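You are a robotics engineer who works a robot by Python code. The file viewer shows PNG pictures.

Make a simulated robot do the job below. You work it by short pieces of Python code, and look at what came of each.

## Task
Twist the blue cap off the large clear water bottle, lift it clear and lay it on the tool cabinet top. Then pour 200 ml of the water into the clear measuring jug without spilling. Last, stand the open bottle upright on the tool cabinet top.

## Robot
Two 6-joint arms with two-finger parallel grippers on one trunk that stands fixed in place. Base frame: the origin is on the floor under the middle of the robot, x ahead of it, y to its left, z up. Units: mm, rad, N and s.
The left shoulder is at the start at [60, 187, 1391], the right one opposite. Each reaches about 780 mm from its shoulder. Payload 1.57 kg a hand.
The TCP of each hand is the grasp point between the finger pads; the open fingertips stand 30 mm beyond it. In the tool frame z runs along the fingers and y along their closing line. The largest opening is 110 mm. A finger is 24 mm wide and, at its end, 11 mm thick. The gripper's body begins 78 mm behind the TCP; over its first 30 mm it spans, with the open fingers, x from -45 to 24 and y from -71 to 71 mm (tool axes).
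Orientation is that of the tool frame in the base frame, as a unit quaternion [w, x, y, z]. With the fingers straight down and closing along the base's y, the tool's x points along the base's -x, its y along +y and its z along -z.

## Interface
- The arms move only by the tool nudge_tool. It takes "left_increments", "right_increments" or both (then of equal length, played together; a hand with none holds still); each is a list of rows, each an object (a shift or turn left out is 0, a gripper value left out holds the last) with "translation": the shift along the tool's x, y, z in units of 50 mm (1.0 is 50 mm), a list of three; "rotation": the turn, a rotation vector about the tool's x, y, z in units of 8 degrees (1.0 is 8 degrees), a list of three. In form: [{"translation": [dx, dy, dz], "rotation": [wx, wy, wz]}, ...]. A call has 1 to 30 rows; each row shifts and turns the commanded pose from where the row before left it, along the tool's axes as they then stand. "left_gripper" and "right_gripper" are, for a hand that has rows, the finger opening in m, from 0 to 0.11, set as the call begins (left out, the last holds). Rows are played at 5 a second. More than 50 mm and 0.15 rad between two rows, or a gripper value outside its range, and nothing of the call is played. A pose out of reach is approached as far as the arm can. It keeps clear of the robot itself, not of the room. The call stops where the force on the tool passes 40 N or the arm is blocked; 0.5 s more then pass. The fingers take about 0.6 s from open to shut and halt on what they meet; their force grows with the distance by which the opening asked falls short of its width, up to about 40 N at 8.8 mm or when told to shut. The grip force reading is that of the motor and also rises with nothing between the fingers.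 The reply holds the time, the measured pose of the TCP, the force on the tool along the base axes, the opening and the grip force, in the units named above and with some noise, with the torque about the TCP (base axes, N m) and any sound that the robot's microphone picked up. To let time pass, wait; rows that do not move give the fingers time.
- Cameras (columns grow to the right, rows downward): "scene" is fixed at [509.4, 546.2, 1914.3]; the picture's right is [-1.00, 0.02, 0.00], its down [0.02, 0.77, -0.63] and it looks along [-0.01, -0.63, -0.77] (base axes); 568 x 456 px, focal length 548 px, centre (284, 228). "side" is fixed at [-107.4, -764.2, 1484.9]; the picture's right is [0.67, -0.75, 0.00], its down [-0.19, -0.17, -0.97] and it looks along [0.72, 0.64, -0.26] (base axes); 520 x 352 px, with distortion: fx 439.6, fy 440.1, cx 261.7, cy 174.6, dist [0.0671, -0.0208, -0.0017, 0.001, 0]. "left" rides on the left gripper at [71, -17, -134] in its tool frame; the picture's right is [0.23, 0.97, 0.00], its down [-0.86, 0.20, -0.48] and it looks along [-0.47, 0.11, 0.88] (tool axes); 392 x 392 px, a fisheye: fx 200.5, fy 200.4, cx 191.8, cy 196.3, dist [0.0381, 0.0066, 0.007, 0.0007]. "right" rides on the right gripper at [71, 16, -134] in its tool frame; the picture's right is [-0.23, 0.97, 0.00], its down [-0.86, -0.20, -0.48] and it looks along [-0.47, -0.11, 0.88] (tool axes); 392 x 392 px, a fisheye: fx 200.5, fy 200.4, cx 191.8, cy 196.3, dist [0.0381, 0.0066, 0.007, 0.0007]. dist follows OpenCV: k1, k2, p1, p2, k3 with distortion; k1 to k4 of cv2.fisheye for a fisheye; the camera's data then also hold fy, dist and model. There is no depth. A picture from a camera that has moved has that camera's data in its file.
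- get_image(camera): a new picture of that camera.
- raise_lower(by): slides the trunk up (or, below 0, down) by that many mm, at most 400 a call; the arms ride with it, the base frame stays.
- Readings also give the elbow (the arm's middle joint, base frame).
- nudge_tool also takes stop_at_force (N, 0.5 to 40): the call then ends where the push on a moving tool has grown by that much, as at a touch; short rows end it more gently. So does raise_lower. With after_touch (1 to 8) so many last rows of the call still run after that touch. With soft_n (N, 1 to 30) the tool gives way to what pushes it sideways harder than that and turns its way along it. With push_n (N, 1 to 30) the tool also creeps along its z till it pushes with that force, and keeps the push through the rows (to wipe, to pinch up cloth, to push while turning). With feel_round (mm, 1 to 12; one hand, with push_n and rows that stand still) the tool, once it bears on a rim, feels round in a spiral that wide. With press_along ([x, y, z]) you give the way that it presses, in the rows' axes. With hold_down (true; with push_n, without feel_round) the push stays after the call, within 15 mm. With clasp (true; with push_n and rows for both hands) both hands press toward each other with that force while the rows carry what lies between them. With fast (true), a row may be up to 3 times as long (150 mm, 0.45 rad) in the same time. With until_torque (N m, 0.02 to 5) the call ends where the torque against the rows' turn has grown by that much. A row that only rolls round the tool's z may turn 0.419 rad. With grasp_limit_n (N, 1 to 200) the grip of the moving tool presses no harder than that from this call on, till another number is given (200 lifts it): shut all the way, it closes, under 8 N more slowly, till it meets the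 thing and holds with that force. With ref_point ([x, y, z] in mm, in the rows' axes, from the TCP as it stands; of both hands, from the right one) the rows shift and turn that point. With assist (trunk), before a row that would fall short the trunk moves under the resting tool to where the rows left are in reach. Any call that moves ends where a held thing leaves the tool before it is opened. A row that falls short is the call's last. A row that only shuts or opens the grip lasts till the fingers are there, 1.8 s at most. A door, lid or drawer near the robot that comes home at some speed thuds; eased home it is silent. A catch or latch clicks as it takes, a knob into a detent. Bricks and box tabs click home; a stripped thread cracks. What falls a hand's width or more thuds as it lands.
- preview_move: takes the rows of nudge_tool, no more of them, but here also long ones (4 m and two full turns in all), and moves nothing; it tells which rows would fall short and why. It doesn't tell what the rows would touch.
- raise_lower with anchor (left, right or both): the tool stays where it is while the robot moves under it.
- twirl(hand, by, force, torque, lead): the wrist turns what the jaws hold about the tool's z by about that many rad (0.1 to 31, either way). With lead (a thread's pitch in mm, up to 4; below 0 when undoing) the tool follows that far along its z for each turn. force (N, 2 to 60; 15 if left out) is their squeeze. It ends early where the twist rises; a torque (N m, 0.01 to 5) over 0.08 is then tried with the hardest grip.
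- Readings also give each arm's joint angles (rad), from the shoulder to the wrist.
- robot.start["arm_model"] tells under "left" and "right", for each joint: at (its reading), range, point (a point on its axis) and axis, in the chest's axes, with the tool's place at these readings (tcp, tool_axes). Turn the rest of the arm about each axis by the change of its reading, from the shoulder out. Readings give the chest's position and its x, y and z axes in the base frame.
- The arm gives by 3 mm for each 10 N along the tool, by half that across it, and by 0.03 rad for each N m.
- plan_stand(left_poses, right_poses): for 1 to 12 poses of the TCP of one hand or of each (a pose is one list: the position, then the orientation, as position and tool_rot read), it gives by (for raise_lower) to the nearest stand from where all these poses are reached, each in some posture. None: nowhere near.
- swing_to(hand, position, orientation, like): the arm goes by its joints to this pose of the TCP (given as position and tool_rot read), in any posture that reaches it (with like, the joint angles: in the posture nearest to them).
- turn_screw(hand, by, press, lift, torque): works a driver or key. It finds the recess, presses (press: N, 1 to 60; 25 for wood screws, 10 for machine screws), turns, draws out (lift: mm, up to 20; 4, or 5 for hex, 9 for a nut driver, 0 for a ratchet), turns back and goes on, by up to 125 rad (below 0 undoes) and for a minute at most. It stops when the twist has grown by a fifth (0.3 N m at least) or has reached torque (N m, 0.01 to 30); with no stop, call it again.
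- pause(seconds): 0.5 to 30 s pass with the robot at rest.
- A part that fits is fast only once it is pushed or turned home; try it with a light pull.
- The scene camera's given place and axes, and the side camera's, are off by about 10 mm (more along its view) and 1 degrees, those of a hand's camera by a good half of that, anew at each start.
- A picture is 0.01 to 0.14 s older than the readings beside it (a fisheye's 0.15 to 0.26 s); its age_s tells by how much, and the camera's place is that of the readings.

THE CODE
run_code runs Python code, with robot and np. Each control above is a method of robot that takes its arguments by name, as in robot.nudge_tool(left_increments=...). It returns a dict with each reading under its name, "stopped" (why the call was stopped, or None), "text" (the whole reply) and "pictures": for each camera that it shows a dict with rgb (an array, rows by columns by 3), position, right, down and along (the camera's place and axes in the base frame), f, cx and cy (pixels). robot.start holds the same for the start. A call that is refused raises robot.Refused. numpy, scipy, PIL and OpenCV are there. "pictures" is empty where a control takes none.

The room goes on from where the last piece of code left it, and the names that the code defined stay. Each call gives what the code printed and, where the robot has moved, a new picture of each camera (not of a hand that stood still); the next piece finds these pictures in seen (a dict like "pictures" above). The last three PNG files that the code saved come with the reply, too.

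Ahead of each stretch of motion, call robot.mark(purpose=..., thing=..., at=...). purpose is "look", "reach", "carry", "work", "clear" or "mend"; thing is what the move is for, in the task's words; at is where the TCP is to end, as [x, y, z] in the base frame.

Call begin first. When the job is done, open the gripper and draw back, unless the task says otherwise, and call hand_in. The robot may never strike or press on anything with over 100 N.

Request:
begin()

```text
The code runs in /workdir/runs/start0.
time: 0.0
left_position: [324.6, 117.7, 1486.1]
left_tool_rot: [0.001, 0.0, 1.0, 0.0]
left_force: [0.2, -0.3, -0.4]
left_ft_torque: [0.0, 0.01, 0.01]
left_grip_width: 110.0
left_finger_force: 0.1
left_joint angles: [-0.26, -0.031, 0.0, 1.527, 0.0, 1.648, 0.262]
left_elbow: [83.1, 179.1, 1677.2]
right_position: [370.2, -169.1, 1404.2]
right_tool_rot: [-0.001, 0.0, 1.0, 0.0]
right_force: [0.5, 0.1, 0.2]
right_ft_torque: [-0.04, -0.02, 0.0]
right_grip_width: 110.0
right_finger_force: 0.1
right_joint angles: [-0.063, 0.086, 0.0, 1.716, 0.0, 1.34, 0.063]
right_elbow: [118.5, -182.8, 1674.0]
trunk travel left (down, up): [-919.0, 71.0]
chest position: [0.0, 0.2, 1390.2]
chest axes: [[1.0, 0.0004, -0.0005], [-0.0004, 1.0, 0.0001], [0.0005, -0.0001, 1.0]]
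at 0 s; pictures: scene, right, left, side
```

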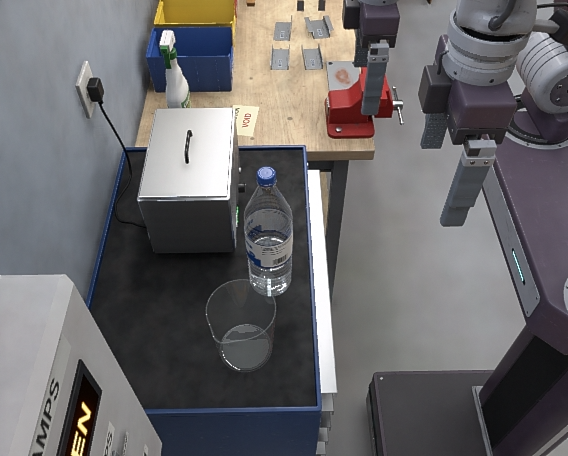

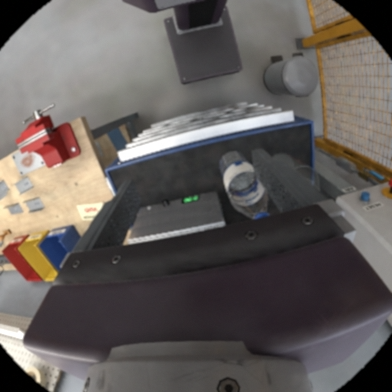

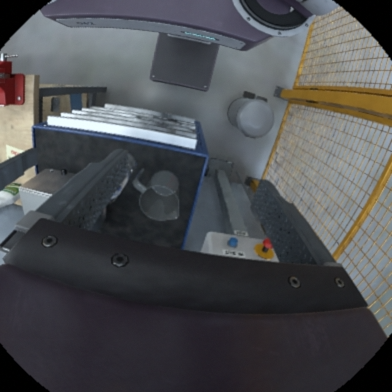

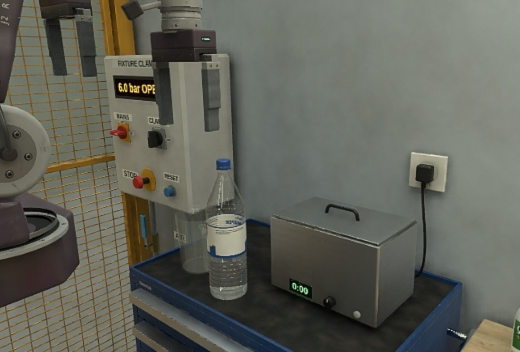

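```python
import cv2, json
from PIL import Image
s=robot.start
print(s.keys())
for k,v in s.items():
    if k not in('pictures','text'): print(k,v)
for c,p in s['pictures'].items():
    print(c,{k:(v if k!='rgb' else v.shape) for k,v in p.items()})
def crop(p,box,sc,name):
    im=Image.fromarray(p['rgb'] if isinstance(p,dict) else p).crop(box)
    im=im.resize((im.width*sc,im.height*sc),Image.BICUBIC); im.save(name)
P=s['pictures']
crop(P['scene'],(180,150,340,390),5,'a.png')
crop(P['side'],(150,145,290,320),6,'b.png')
crop(P['left'],(100,130,230,260),7,'c.png')
```

```text
dict_keys(['stopped', 'text', 'time', 'left_position', 'left_tool_rot', 'left_force', 'left_ft_torque', 'left_grip_width', 'left_finger_force', 'left_joint angles', 'left_elbow', 'right_position', 'right_tool_rot', 'right_force', 'right_ft_torque', 'right_grip_width', 'right_finger_force', 'right_joint angles', 'right_elbow', 'trunk travel left (down, up)', 'chest position', 'chest axes', 'pictures', 'arm_model'])
stopped None
time 0.0
left_position [324.6, 117.7, 1486.1]
left_tool_rot [0.001, 0.0, 1.0, 0.0]
left_force [0.2, -0.3, -0.4]
left_ft_torque [0.0, 0.01, 0.01]
left_grip_width 110.0
left_finger_force 0.1
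left_joint angles [-0.26, -0.031, 0.0, 1.527, 0.0, 1.648, 0.262]
left_elbow [83.1, 179.1, 1677.2]
right_position [370.2, -169.1, 1404.2]
right_tool_rot [-0.001, 0.0, 1.0, 0.0]
right_force [0.5, 0.1, 0.2]
right_ft_torque [-0.04, -0.02, 0.0]
right_grip_width 110.0
right_finger_force 0.1
right_joint angles [-0.063, 0.086, 0.0, 1.716, 0.0, 1.34, 0.063]
right_elbow [118.5, -182.8, 1674.0]
trunk travel left (down, up) [-919.0, 71.0]
chest position [0.0, 0.2, 1390.2]
chest axes [[1.0, 0.0004, -0.0005], [-0.0004, 1.0, 0.0001], [0.0005, -0.0001, 1.0]]
arm_model {'left': {'at': [-0.26058, -0.03211, 0.0, 1.52681, 0.0, 1.64707, 0.2611], 'range': [[-2.25147, 2.25147], [-0.31416, 2.70526], [0.0, 0.0], [0.03491, 2.56563], [-2.86234, 2.86234], [-0.95993, 2.00713], [-3.00197, 3.00197]], 'point': [[59.4, 187.5, -99.7], [59.3, 187.5, 0.3], [56.6, 188.3, 86.0], [82.5, 181.3, 287.0], [157.5, 161.3, 326.4], [322.2, 117.4, 339.5], [322.2, 117.4, 269.5]], 'axis': [[-0.0005, 0.0001, 1.0], [0.2577, 0.9662, 0.0], [0.0, 0.0, 0.0], [0.2577, 0.9662, 0.0], [-0.9634, 0.2569, -0.0766], [0.2577, 0.9662, 0.0001], [-0.0004, 0.0, 1.0]], 'slides': [False, False, False, False, False, False, False], 'tcp': [322.3, 117.4, 96.5], 'tool_axes': [[-1.0, -0.0004, -0.0004], [-0.0004, 1.0, 0.0], [0.0004, 0.0, -1.0]]}, 'right': {'at': [-0.06266, 0.08622, 0.0, 1.71514, -0.00017, 1.34024, 0.06231], 'range': [[-2.25147, 2.25147], [-0.31416, 2.70526], [0.0, 0.0], [0.03491, 2.56563], [-2.86234, 2.86234], [-0.95993, 2.00713], [-3.00197, 3.00197]], 'point': [[59.4, -187.2, -99.6], [59.3, -187.2, 0.4], [66.6, -186.7, 85.8], [116.9, -183.6, 282.2], [202.7, -178.2, 296.3], [368.7, -167.8, 257.4], [368.8, -167.8, 187.4]], 'axis': [[0.0005, -0.0001, -1.0], [-0.0626, 0.998, -0.0001], [0.0, 0.0, 0.0], [-0.0626, 0.998, -0.0001], [0.9717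, 0.0609, -0.2281], [-0.0626, 0.998, -0.0002], [0.0005, -0.0002, -1.0]], 'slides': [False, False, False, False, False, False, False], 'tcp': [368.8, -167.8, 14.4], 'tool_axes': [[-1.0, -0.0004, -0.0005], [-0.0004, 1.0, -0.0002], [0.0005, -0.0002, -1.0]]}}
scene {'position': array([ 509.4,  546.2, 1914.3]), 'right': array([-0.9998,  0.0206,  0.    ]), 'down': array([ 0.016 ,  0.7741, -0.6328]), 'along': array([-0.0131, -0.6327, -0.7743]), 'f': 548.2, 'cx': 284.0, 'cy': 228.0, 'age_s': 0.093, 'rgb': (456, 568, 3)}
right {'position': array([ 297.1, -150.8, 1537.4]), 'right': array([0.2271, 0.9738, 0.001 ]), 'down': array([ 0.8548, -0.1999,  0.479 ]), 'along': array([ 0.4667, -0.1079, -0.8778]), 'f': 200.5, 'cx': 191.8, 'cy': 196.3, 'fy': 200.4, 'dist': array([0.0381, 0.0066, 0.007 , 0.0007]), 'model': 'fisheye', 'age_s': 0.199, 'rgb': (392, 392, 3)}
left {'position': array([ 251.8,   99.8, 1620.5]), 'right': array([-2.293e-01,  9.734e-01,  2.000e-04]), 'down': array([0.8554, 0.2015, 0.4772]), 'along': array([ 0.4644,  0.1096, -0.8788]), 'f': 200.5, 'cx': 191.8, 'cy': 196.3, 'fy': 200.4, 'dist': array([0.0381, 0.0066, 0.007 , 0.0007]), 'model': 'fisheye', 'age_s': 0.171, 'rgb': (392, 392, 3)}
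side {'position': array([-107.4, -764.2, 1484.9]), 'right': array([ 0.6653, -0.7466,  0.    ]), 'down': array([-0.1939, -0.1728, -0.9657]), 'along': array([ 0.7209,  0.6425, -0.2598]), 'f': 439.6, 'cx': 261.7, 'cy': 174.6, 'fy': 440.1, 'dist': array([ 0.0671, -0.0208, -0.0017,  0.001 ,  0.    ]), 'model': 'radial', 'age_s': 0.073, 'rgb': (352, 520, 3)}
at 0 s; pictures: a.png, b.png, c.png
```

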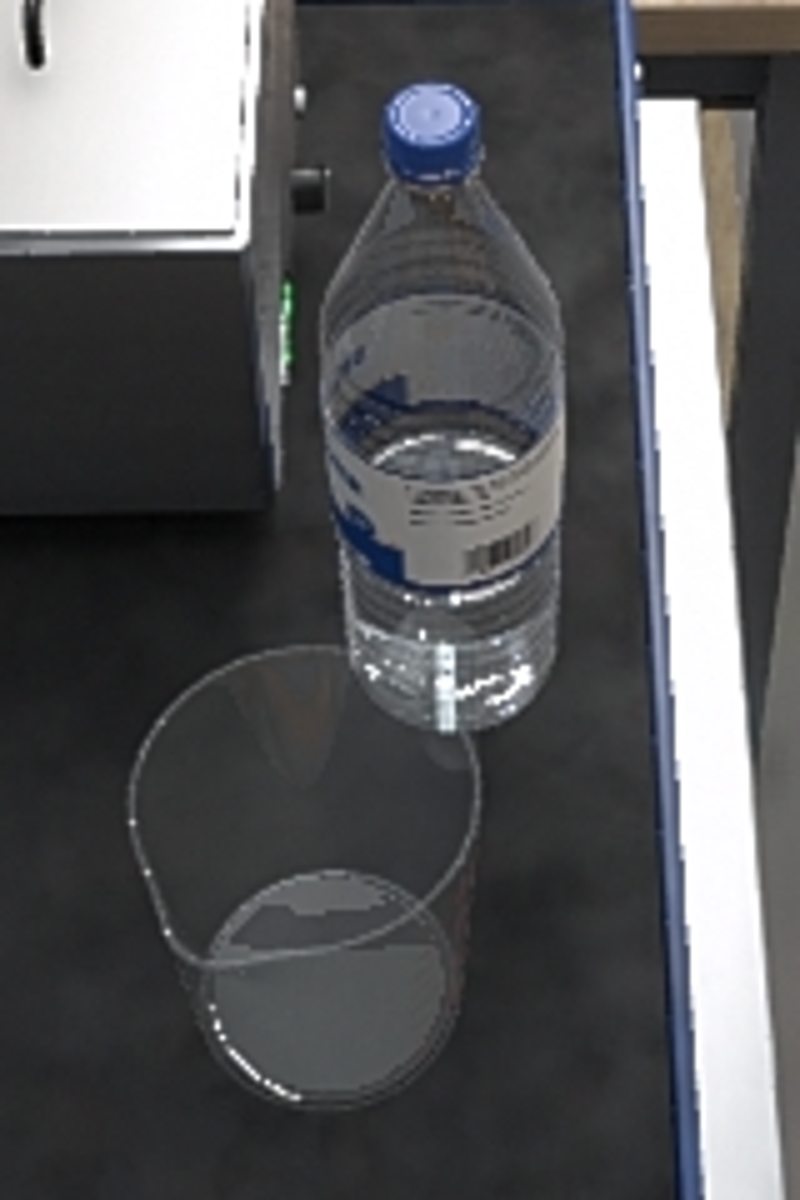

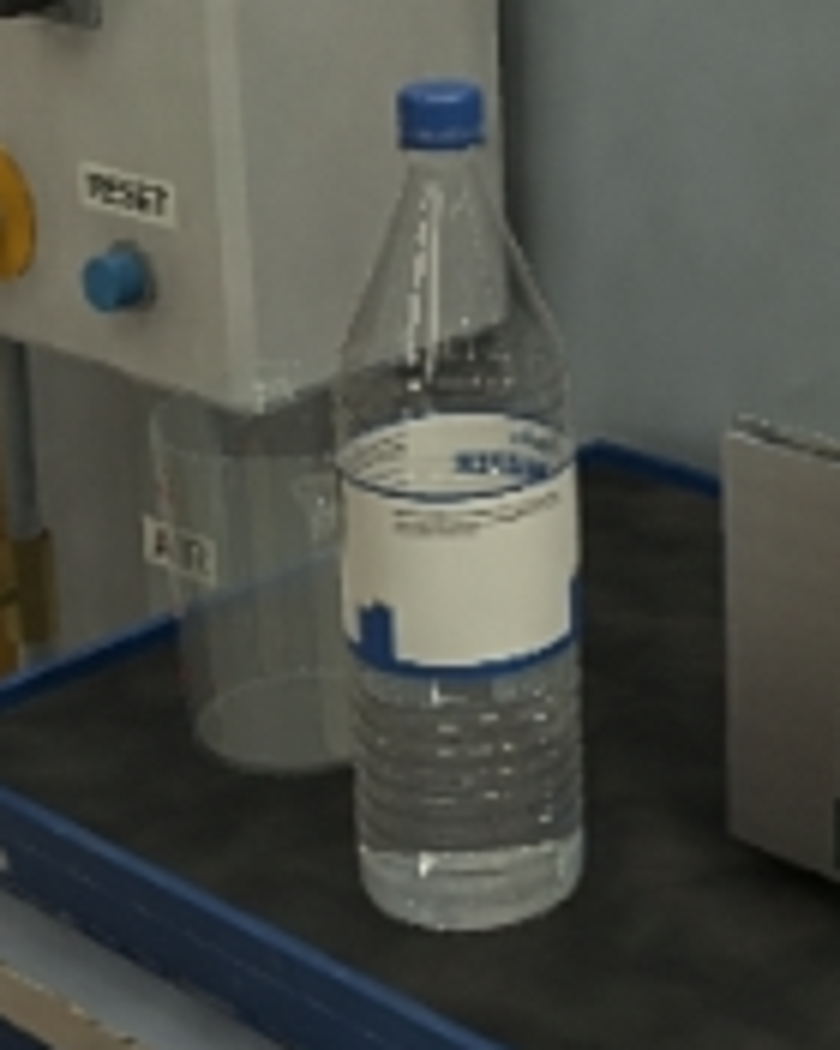

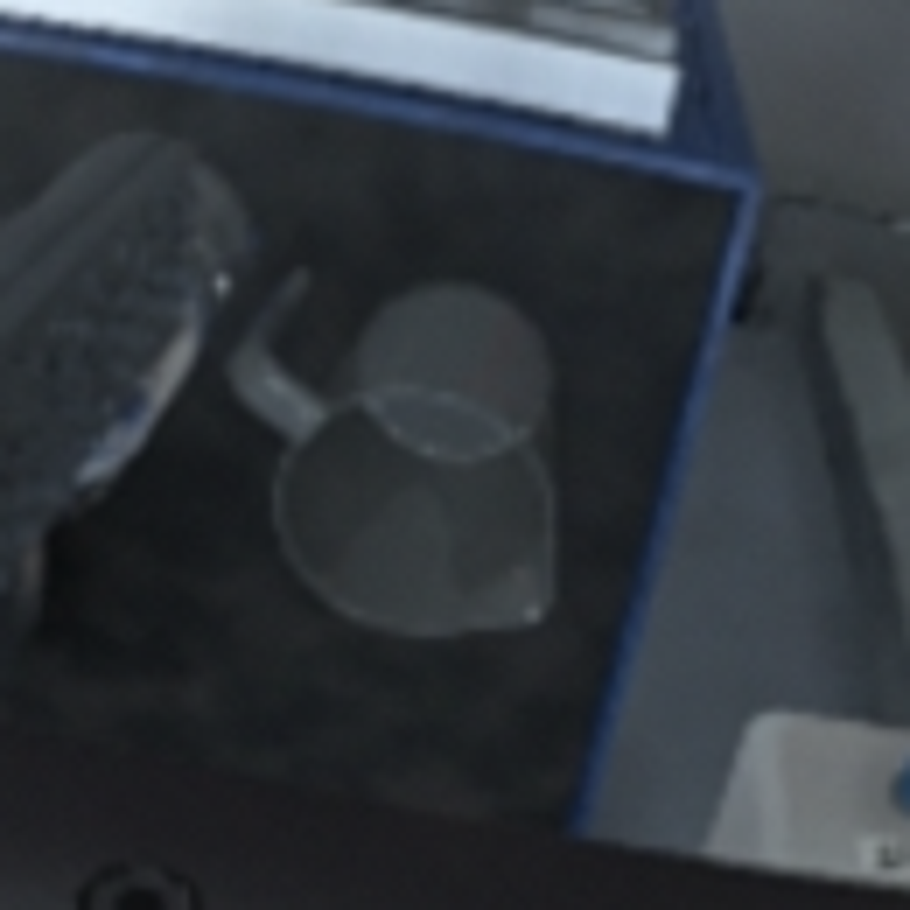

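```python
from scipy.spatial.transform import Rotation as Rot
from scipy.optimize import least_squares
np.set_printoptions(precision=3,suppress=True,linewidth=160)
def Kof(p): return np.array([[p['f'],0,p['cx']],[0,p.get('fy',p['f']),p['cy']],[0,0,1.]])
def Rof(p): return np.array([p['right'],p['down'],p['along']],float)
def ray(p,uv):
    uv=np.array(uv,float).reshape(-1,1,2)
    if p.get('model')=='fisheye': n=cv2.fisheye.undistortPoints(uv,Kof(p),np.array(p['dist'],float))
    else: n=cv2.undistortPoints(uv,Kof(p),np.array(p.get('dist',np.zeros(5)),float))
    n=n.reshape(-1,2); d=np.c_[n,np.ones(len(n))]@Rof(p)
    d/=np.linalg.norm(d,axis=1,keepdims=True)
    return d.squeeze()
def proj(p,X):
    X=np.array(X,float).reshape(-1,3); c=(X-p['position'])@Rof(p).T
    if p.get('model')=='fisheye':
        r=np.hypot(c[:,0],c[:,1]); th=np.arctan2(r,c[:,2]); k=p['dist']
        td=th*(1+k[0]*th**2+k[1]*th**4+k[2]*th**6+k[3]*th**8)
        x=c[:,0]/np.maximum(r,1e-9)*td; y=c[:,1]/np.maximum(r,1e-9)*td
    else:
        x=c[:,0]/c[:,2]; y=c[:,1]/c[:,2]
        if 'dist' in p:
            k1,k2,p1,p2,k3=p['dist']; r2=x*x+y*y; g=1+k1*r2+k2*r2**2+k3*r2**3
            x,y=x*g+2*p1*x*y+p2*(r2+2*x*x), y*g+p1*(r2+2*y*y)+2*p2*x*y
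    return np.c_[p['f']*x+p['cx'],p.get('fy',p['f'])*y+p['cy']].squeeze()
def tri(obs):
    A=np.zeros((3,3));b=np.zeros(3)
    for p,uv in obs:
        d=ray(p,uv);M=np.eye(3)-np.outer(d,d);A+=M;b+=M@p['position']
    X=np.linalg.solve(A,b)
    return X,[np.round(proj(p,X)-uv,1) for p,uv in obs]
def onz(p,uv,z):
    d=ray(p,uv).reshape(-1,3); t=(z-p['position'][2])/d[:,2]
    return (p['position']+d*t[:,None]).squeeze()
def grab(cam,n=1):
    ims=[]
    for i in range(n):
        r=robot.get_image(camera=cam); p=r['pictures'][cam]; ims.append(p['rgb'].astype(float))
    p=dict(p); p['mean']=np.mean(ims,0); p['rgb']=np.clip(p['mean']+.5,0,255).astype(np.uint8); return p
A0={c:grab(c,4) for c in ['scene','side','left','right']}
r=robot.get_image(camera='side'); print(r['text'])
crop(A0['scene'],(60,80,400,456),3,'a.png')
crop(A0['side'],(100,130,520,352),3,'b.png')
crop(A0['right'],(90,90,340,260),5,'c.png')
```

```text
taken
at 0 s; pictures: a.png, b.png, c.png
```

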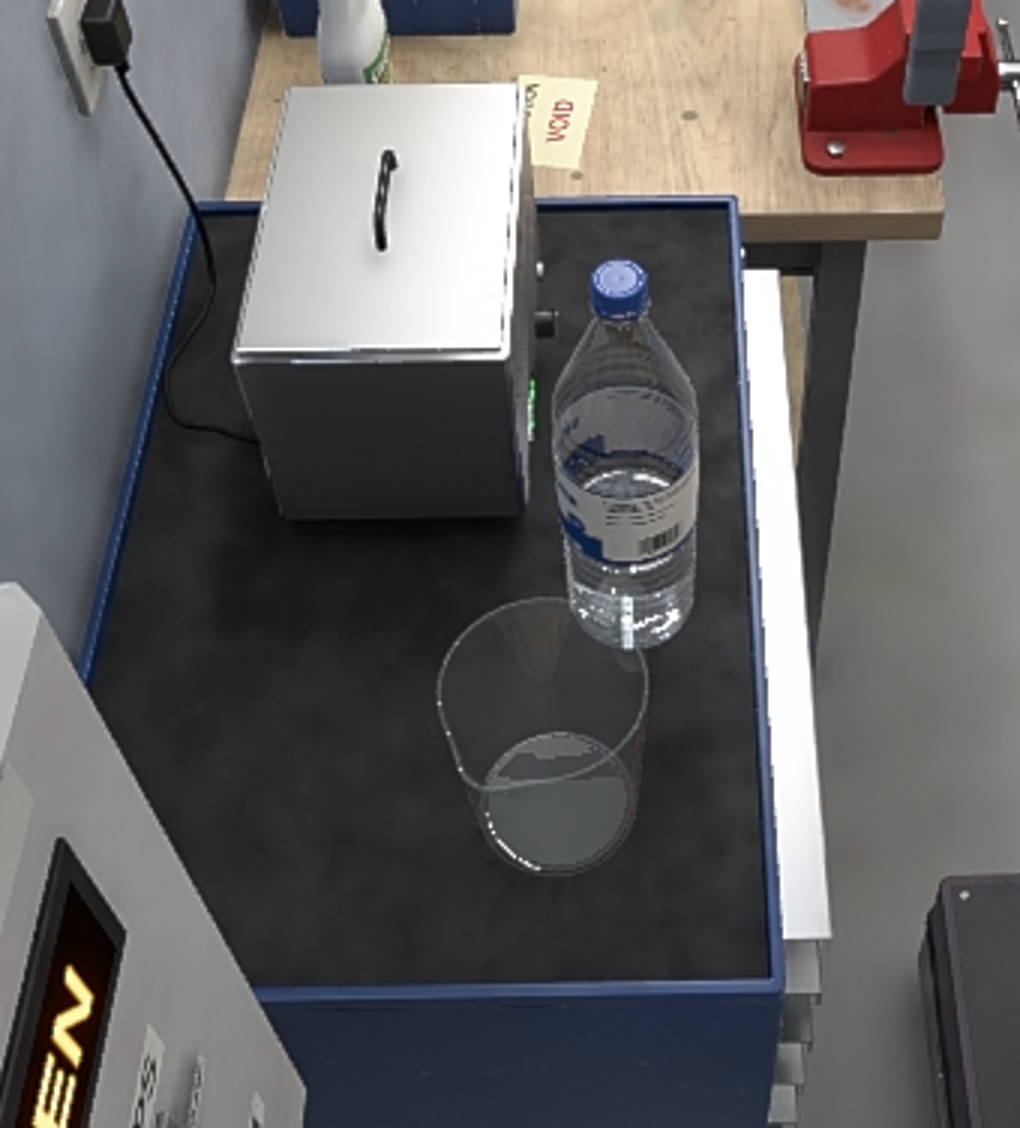

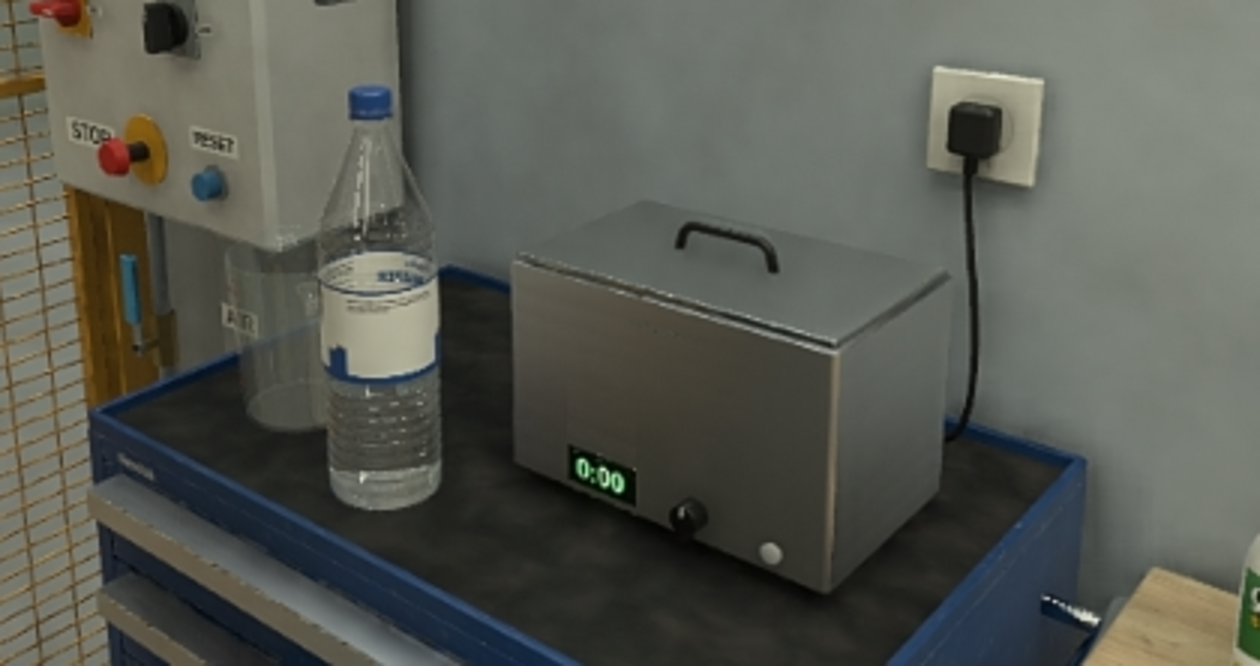

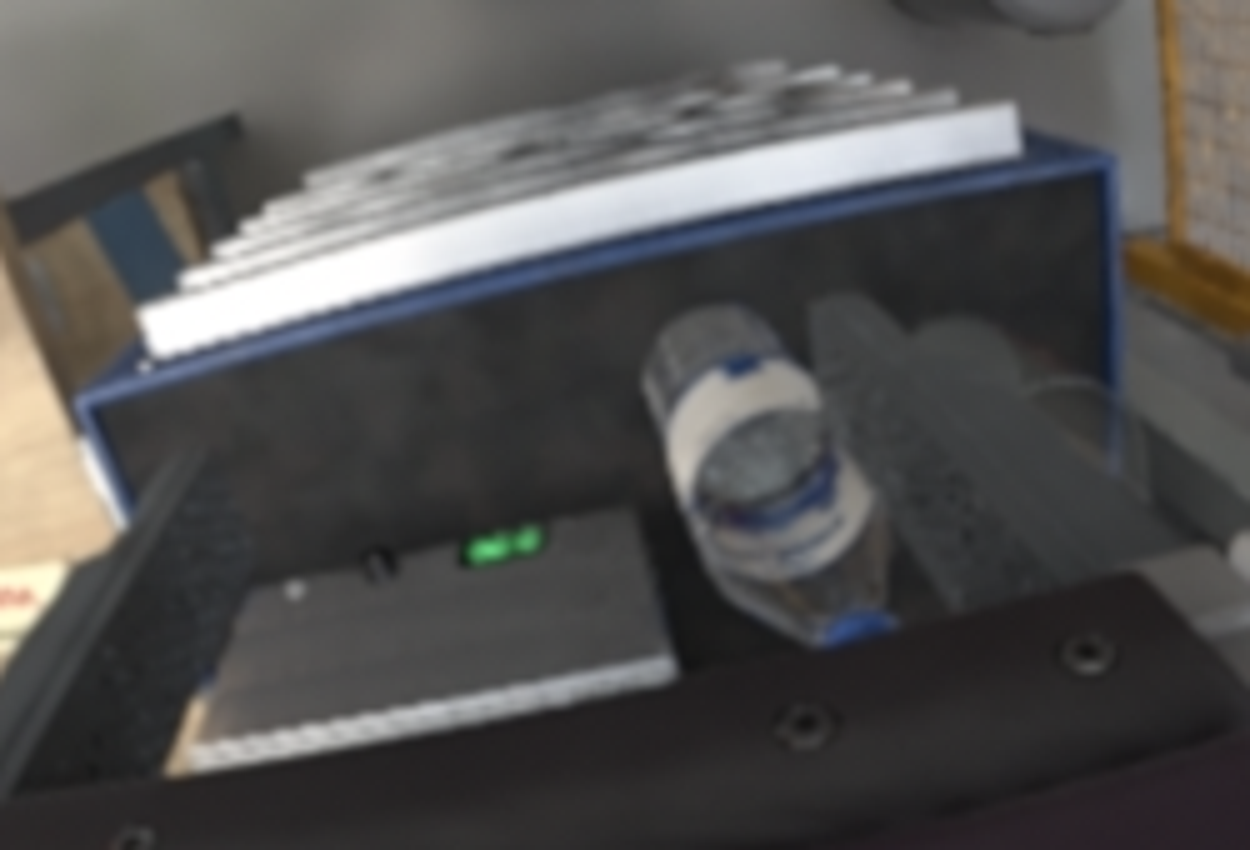

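```python
crop(A0['scene'],(330,0,530,240),5,'a.png')
crop(A0['side'],(30,0,250,210),5,'b.png')
crop(A0['left'],(0,90,300,280),4,'c.png')
```

```text
at 0 s; pictures: a.png, b.png, c.png
```

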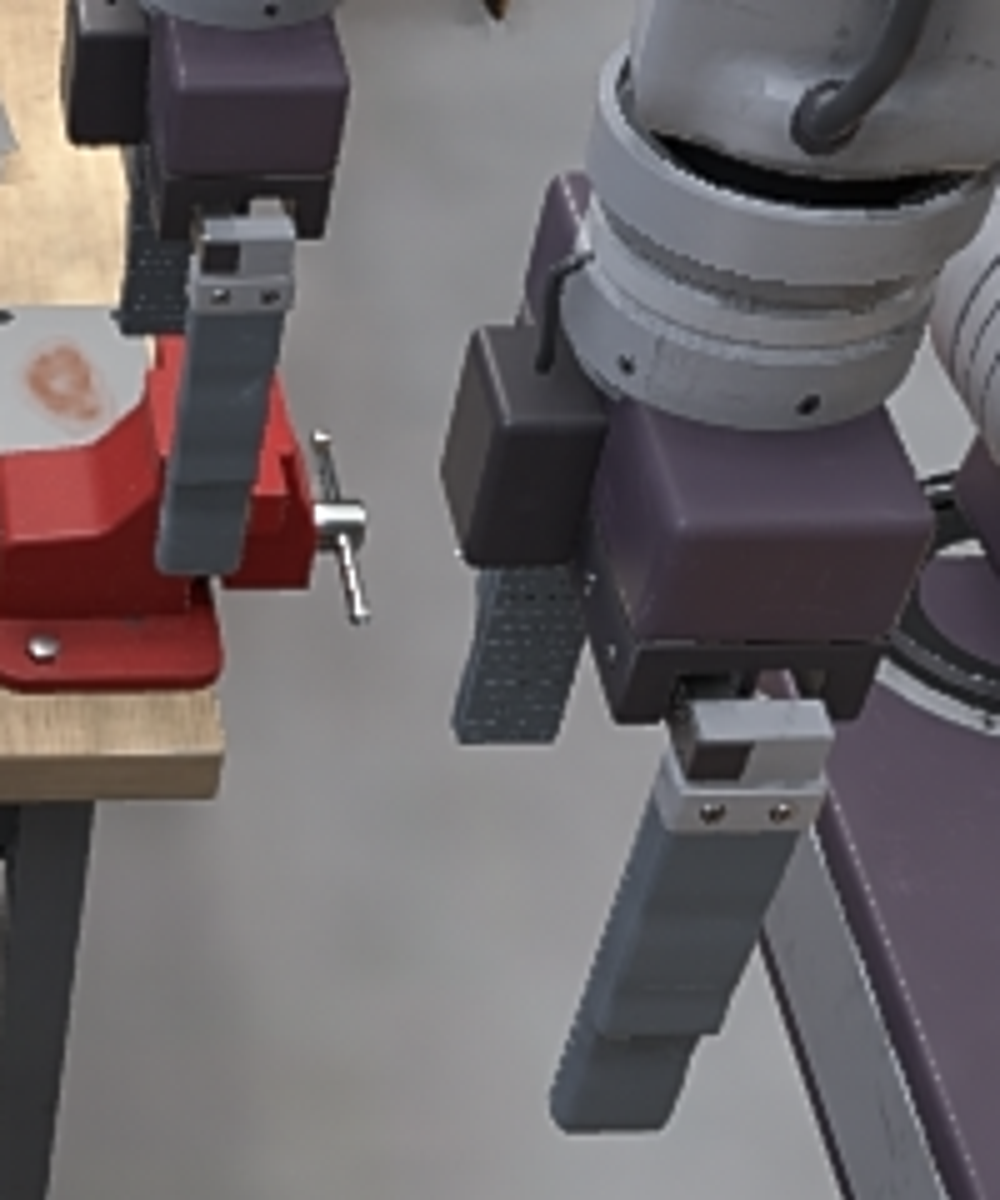

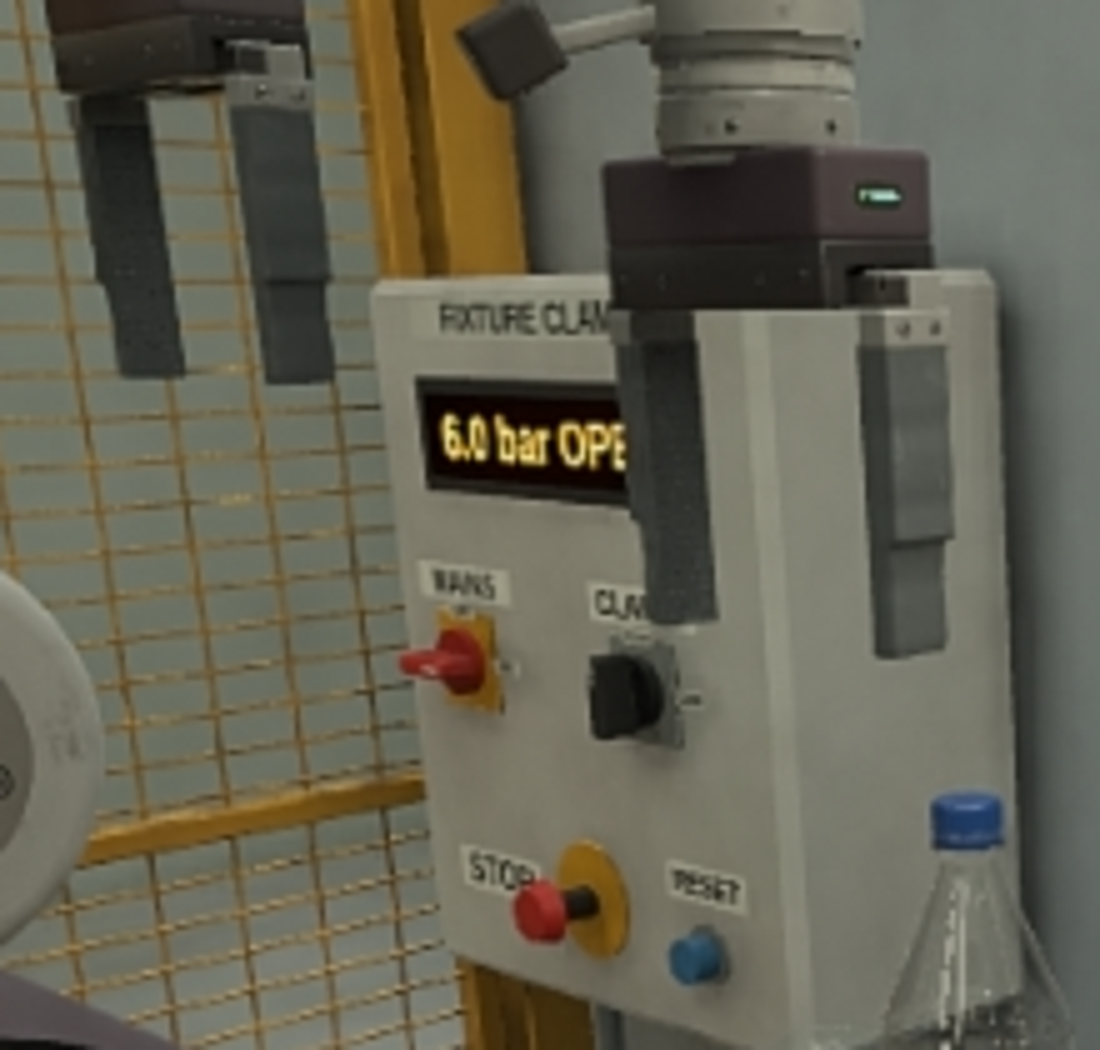

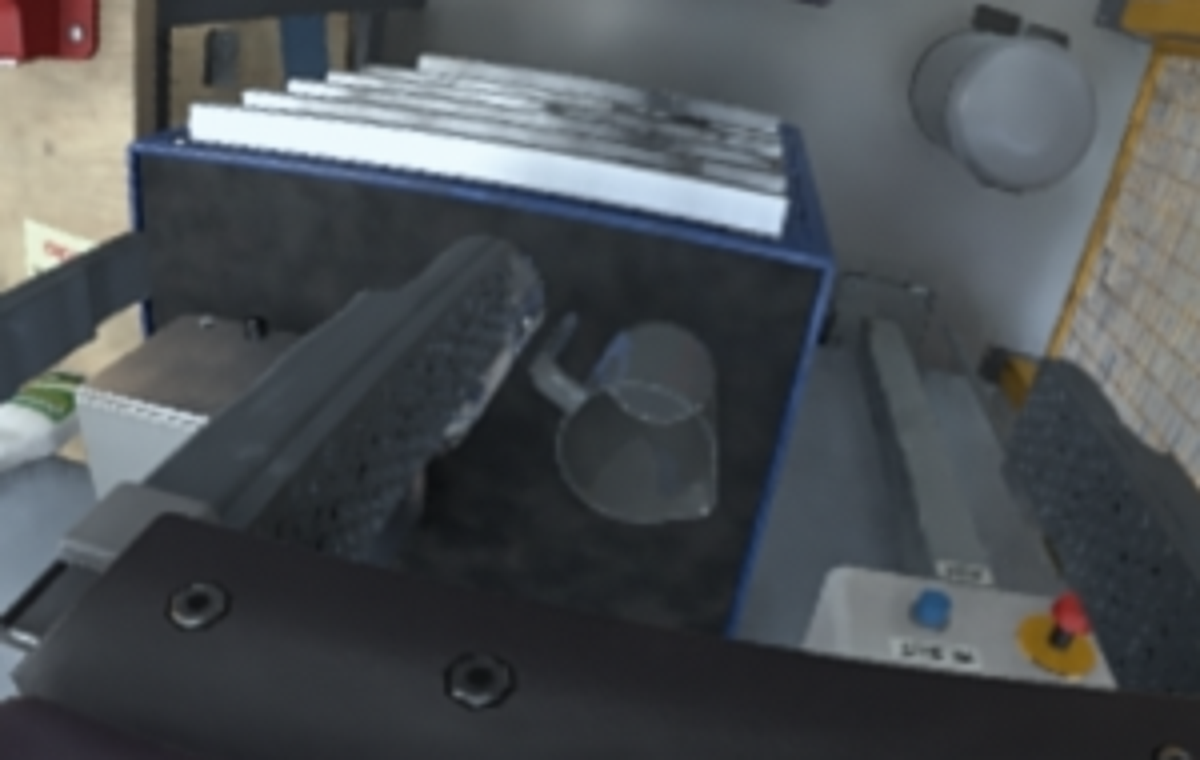

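```python
def px(x0,y0,sc,X,Y): return (x0+X/sc-.5,y0+Y/sc-.5)
sa=lambda X,Y:px(60,80,3,X,Y); sb=lambda X,Y:px(100,130,3,X,Y); rc=lambda X,Y:px(90,90,5,X,Y); lc=lambda X,Y:px(0,90,4,X,Y)
s5=lambda X,Y:px(330,0,5,X,Y); d5=lambda X,Y:px(30,0,5,X,Y)
known=[('scene',(324.6,62.7,1456.1),s5(505,743)),('scene',(324.6,183.7,1456.1),s5(613,1132)),('scene',(370.2,-224.1,1374.2),s5(155,333)),('scene',(370.2,-103.1,1374.2),s5(199,574)),
('side',(324.6,178.2,1456.1),d5(152,377)),('side',(324.6,57.2,1456.1),d5(300,382)),('side',(370.2,-108.6,1374.2),d5(684,621)),('side',(370.2,-229.6,1374.2),d5(910,655))]
pts={
'cabFL':{'scene':sa(776,985),'side':sb(95,413),'right':rc(1112,162),'left':lc(830,264)},
'cabFR':{'scene':sa(733,199),'right':rc(82,402),'left':lc(135,149)},
'cabBR':{'scene':sa(196,204),'side':sb(1082,459)},
'clTFL':{'scene':sa(507,357),'side':sb(513,264),'right':rc(675,660)},
'clTFR':{'side':sb(836,352),'right':rc(185,748),'left':lc(78,388)},
'clBFL':{'scene':sa(524,516),'side':sb(516,460),'right':rc(632,508)},
'clTBL':{'scene':sa(236,350),'side':sb(645,200)},
'clTBR':{'scene':sa(289,87),'side':sb(946,269)},
'btn':{'scene':sa(541,269),'side':sb(769,554),'right':rc(295,590),'left':lc(207,321)},
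'knob':{'scene':sa(555,324),'side':sb(684,518),'right':rc(376,556),'left':lc(257,322)},
'cap':{'scene':px(180,150,5,433,112),'side':px(150,145,6,441,89)},
'spout':{'scene':px(180,150,5,185,958),'left':px(100,130,7,543,622)},
'reset':{'side':d5(690,962),'left':lc(934,603)},
'stop':{'side':d5(532,913),'left':lc(1070,605)},
'drawerL':{'scene':sa(830,938),'right':rc(1014,103),'left':lc(786,198)},
'drawerR':{'scene':sa(778,270),'right':rc(138,311),'left':lc(190,104)},
'boxBFR':{'side':sb(275,250),'left':lc(830,567)},
}
names=['scene','side','left','right']
def adj(p,v):
    q=dict(p); R=Rot.from_rotvec(v[3:]).as_matrix()
    q['position']=p['position']+v[:3]
    for k in('right','down','along'): q[k]=R@p[k]
    return q
X0={k:tri([(A0[c],uv) for c,uv in o.items()])[0] for k,o in pts.items()}
def res(x):
    C={c:adj(A0[c],x[6*i:6*i+6]) for i,c in enumerate(names)}; r=[]
    for i,c in enumerate(names):
        g=1 if i<2 else .55
        r+=list(x[6*i:6*i+3]/(7*g))+list(x[6*i+3:6*i+6]/(.011*g))
    for c,X,uv in known: r+=list((proj(C[c],X)-uv)/.7)
    for j,(k,o) in enumerate(pts.items()):
        for c,uv in o.items(): r+=list((proj(C[c],x[24+3*j:27+3*j])-uv)/.6)
    z=[x[24+3*j+2] for j in range(3)]; r+=[(z[0]-z[1])/.5,(z[1]-z[2])/.5]
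    return np.array(r)
so=least_squares(res,np.r_[np.zeros(24),np.concatenate(list(X0.values()))],x_scale='jac',loss='soft_l1')
C={c:adj(A0[c],so.x[6*i:6*i+6]) for i,c in enumerate(names)}
print(so.x[:24].reshape(4,6), np.sqrt(np.mean(so.fun**2)))
for j,k in enumerate(pts): print(k,X0[k].round(0),so.x[24+3*j:27+3*j].round(1),tri([(C[c],uv) for c,uv in pts[k].items()])[1])
for c,X,uv in known: print(c,proj(A0[c],X)-uv,proj(C[c],X)-uv)
```

```text
[[ 1.383  5.178 -3.387  0.006  0.002  0.005]
 [ 2.618  0.14   5.85   0.015  0.018 -0.001]
 [ 4.729 -0.417 -7.301  0.002 -0.005 -0.006]
 [ 2.512 -3.351  2.069 -0.002 -0.003 -0.017]] 0.6294656695110125
cabFL [438. 189. 963.] [442.7 193.4 965.1] [array([0.7, 0.2]), array([-0.5,  0.4]), array([0.1, 0.1]), array([-0.4,  0.5])]
cabFR [ 436. -451. 1002.] [ 443.4 -476.9  965.1] [array([-0.1,  0.4]), array([ 0.2, -0.1]), array([-0.4, -0.1])]
cabBR [ 887. -488.  978.] [ 892.9 -478.2  965.2] [array([0.1, 0.1]), array([0., 0.])]
clTFL [ 601. -151. 1138.] [ 604.2 -148.9 1134.6] [array([-0.4,  0.5]), array([-0.4, -0.4]), array([-0.7, -0.2])]
clTFR [ 605. -414. 1136.] [ 602.7 -414.6 1138.3] [array([-0.4,  0.6]), array([0.2, 0.8]), array([-0.1, -0.4])]
clBFL [ 602. -153.  972.] [ 604.6 -148.2  968.5] [array([-0. , -0.7]), array([0.2, 0.5]), array([ 0.6, -0.1])]
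clTBL [ 770. -163. 1146.] [ 774.1 -151.6 1141.3] [array([0.1, 0.1]), array([ 0., -0.])]
clTBR [ 769. -419. 1150.] [ 774.7 -410.8 1141.1] [array([0.1, 0.1]), array([0., 0.])]
btn [ 597. -379.  990.] [ 598.8 -377.1  985.1] [array([ 0.1, -0. ]), array([ 0.9, -0.9]), array([-0.1, -0.5]), array([ 0.4, -0.1])]
knob [ 585. -318.  994.] [ 586.9 -315.   990.8] [array([-0.4, -0.7]), array([-0.4,  0.5]), array([0.1, 0. ]), array([ 0.1, -0.1])]
cap [ 524.  -94. 1274.] [ 528.9  -81.3 1274. ] [array([-0.2, -0.2]), array([-0.2,  0.1])]
spout [ 605.  133. 1120.] [ 611.7  135.7 1108.3] [array([-0.2, -0.3]), array([ 0.2, -0.1])]
reset [ 696.  360. 1063.] [ 684.6  348.9 1078.9] [array([-0.1,  0.1]), array([-0.,  0.])]
stop [ 661.  483. 1080.] [ 648.   464.5 1099.3] [array([0., 0.]), array([ 0., -0.])]
drawerL [396. 145. 936.] [404.2 148.1 921.6] [array([0.7, 0.3]), array([-0.1, -0. ]), array([-0.2,  0.4])]
drawerR [ 399. -414.  960.] [ 405.  -434.1  925.4] [array([ 0.2, -0.2]), array([-0.3, -0.1]), array([0.3, 0.3])]
boxBFR [ 715.  268. 1009.] [ 704.8  262.1 1023. ] [array([ 0.2, -0.2]), array([ 0.2, -0.2])]
scene [-1.99   7.741] [0.314 0.333]
scene [-2.399  8.064] [-0.496  0.112]
scene [-2.006  6.79 ] [0.492 0.235]
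scene [-2.297  6.1  ] [-0.007 -0.645]
side [ 0.855 -6.315] [ 0.16  -0.026]
side [ 0.942 -5.631] [0.105 0.214]
side [-0.002 -4.22 ] [0.066 0.003]
side [ 0.191 -3.963] [ 0.275 -0.433]
at 0 s; pictures: none, as the robot has not moved
```

```python
def circ(c,r,n=72,ax=None):
    t=np.linspace(0,2*np.pi,n,endpoint=False); Pn=np.c_[r*np.cos(t),r*np.sin(t),0*t]
    if ax is not None: Pn=Pn@ax.T
    return Pn+np.array(c,float)
def over(p,box,sc,name,sets,gam=1.0):
    a=(255*(p['rgb']/255.)**gam).astype(np.uint8)
    im=np.array(Image.fromarray(a).crop(box).resize(((box[2]-box[0])*sc,(box[3]-box[1])*sc),Image.BICUBIC))
    cols=[(255,0,0),(0,255,0),(255,255,0),(0,255,255),(255,0,255)]
    for i,S in enumerate(sets):
        for u,v in proj(p,S).reshape(-1,2):
            cv2.circle(im,(int(round((u+.5-box[0])*sc)),int(round((v+.5-box[1])*sc))),1,cols[i%5],-1)
    Image.fromarray(im).save(name)
def fitcirc(obs,x0,fixz=None):
    def f(x):
        r=[]
        for p,uvs in obs:
            z=x[2] if fixz is None else fixz
            Q=onz(p,uvs,z).reshape(-1,3); r+=list(np.hypot(Q[:,0]-x[0],Q[:,1]-x[1])-x[3])
        return r
    o=least_squares(f,x0); return o.x,np.round(o.fun,1)
a5=lambda X,Y:px(180,150,5,X,Y); b6=lambda X,Y:px(150,145,6,X,Y); c7=lambda X,Y:px(100,130,7,X,Y)
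print('jug rim',fitcirc([(C['scene'],[a5(131,810),a5(160,725),a5(230,665),a5(310,648),a5(478,800),a5(455,870),a5(400,922)]),(C['left'],[c7(277,500),c7(310,585),c7(400,634),c7(400,388),c7(480,405),c7(330,415),c7(540,470)]),(C['side'],[b6(153,420),b6(200,450),b6(300,457)])],[580,80,1110,58]))
print('jug base',fitcirc([(C['scene'],[a5(197,990),a5(330,871),a5(462,990),a5(330,1110),a5(235,1075),a5(425,1072),a5(240,902)]),(C['left'],[c7(455,284),c7(552,370),c7(358,365),c7(460,461)]),(C['side'],[b6(195,722),b6(300,771),b6(240,762),b6(300,673)])],[580,80,955,50]))
print('bottle base',fitcirc([(C['scene'],[a5(450,731),a5(380,708),a5(520,708)]),(C['side'],[b6(470,930),b6(400,917),b6(540,915)]),(C['right'],[rc(715,305),rc(665,327)])],[529,-81,955,42]))
print('label top',fitcirc([(C['scene'],[a5(445,294),a5(440,482),a5(328,390),a5(561,390),a5(370,463),a5(520,463)]),(C['side'],[b6(337,460),b6(455,501),b6(455,412),b6(578,452),b6(390,492),b6(530,489)])],[529,-81,1140,42]))
over(C['scene'],(180,150,340,390),5,'a.png',[circ((529,-81,z),r) for z,r in[(955,43),(985,43),(1140,43),(1274,15),(1256,15)]],.8)
over(C['side'],(150,145,290,320),6,'b.png',[circ((529,-81,z),r) for z,r in[(955,43),(985,43),(1140,43),(1274,15),(1256,15)]],.8)
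over(C['right'],(200,130,300,230),8,'c.png',[circ((529,-81,z),r) for z,r in[(955,43),(985,43),(1140,43),(1274,15),(1256,15)]],.8)
```

```text
jug rim (array([ 575.239,   72.204, 1104.404,   59.374]), array([-0.8, -1.9, -1. , -1.4, -0.6,  0.1,  0.2,  0.9,  1.6,  2.2,  2.4,  2.8, -0.4, -0.1, -2.3, -2.5,  1.1]))
jug base (array([575.073,  71.505, 959.468,  49.627]), array([ 0. , -0.3,  1.3,  0.3, -0.8,  1.6,  0.9,  0.4,  1.2,  0.8,  1.4,  0.6, -0.8, -3.3, -3.3]))
bottle base (array([528.163, -83.096, 962.487,  43.593]), array([ 0.2,  0. , -0.2,  0.5, -0.3, -0.4,  0.1,  0.2]))
label top (array([ 528.73 ,  -81.003, 1133.763,   44.562]), array([-1.1,  0.4, -3.1, -0.9, -0.4,  1.7, -0.2,  1.5,  1.7,  1.1, -2.9,  2.1]))
at 0 s; pictures: a.png, b.png, c.png
```

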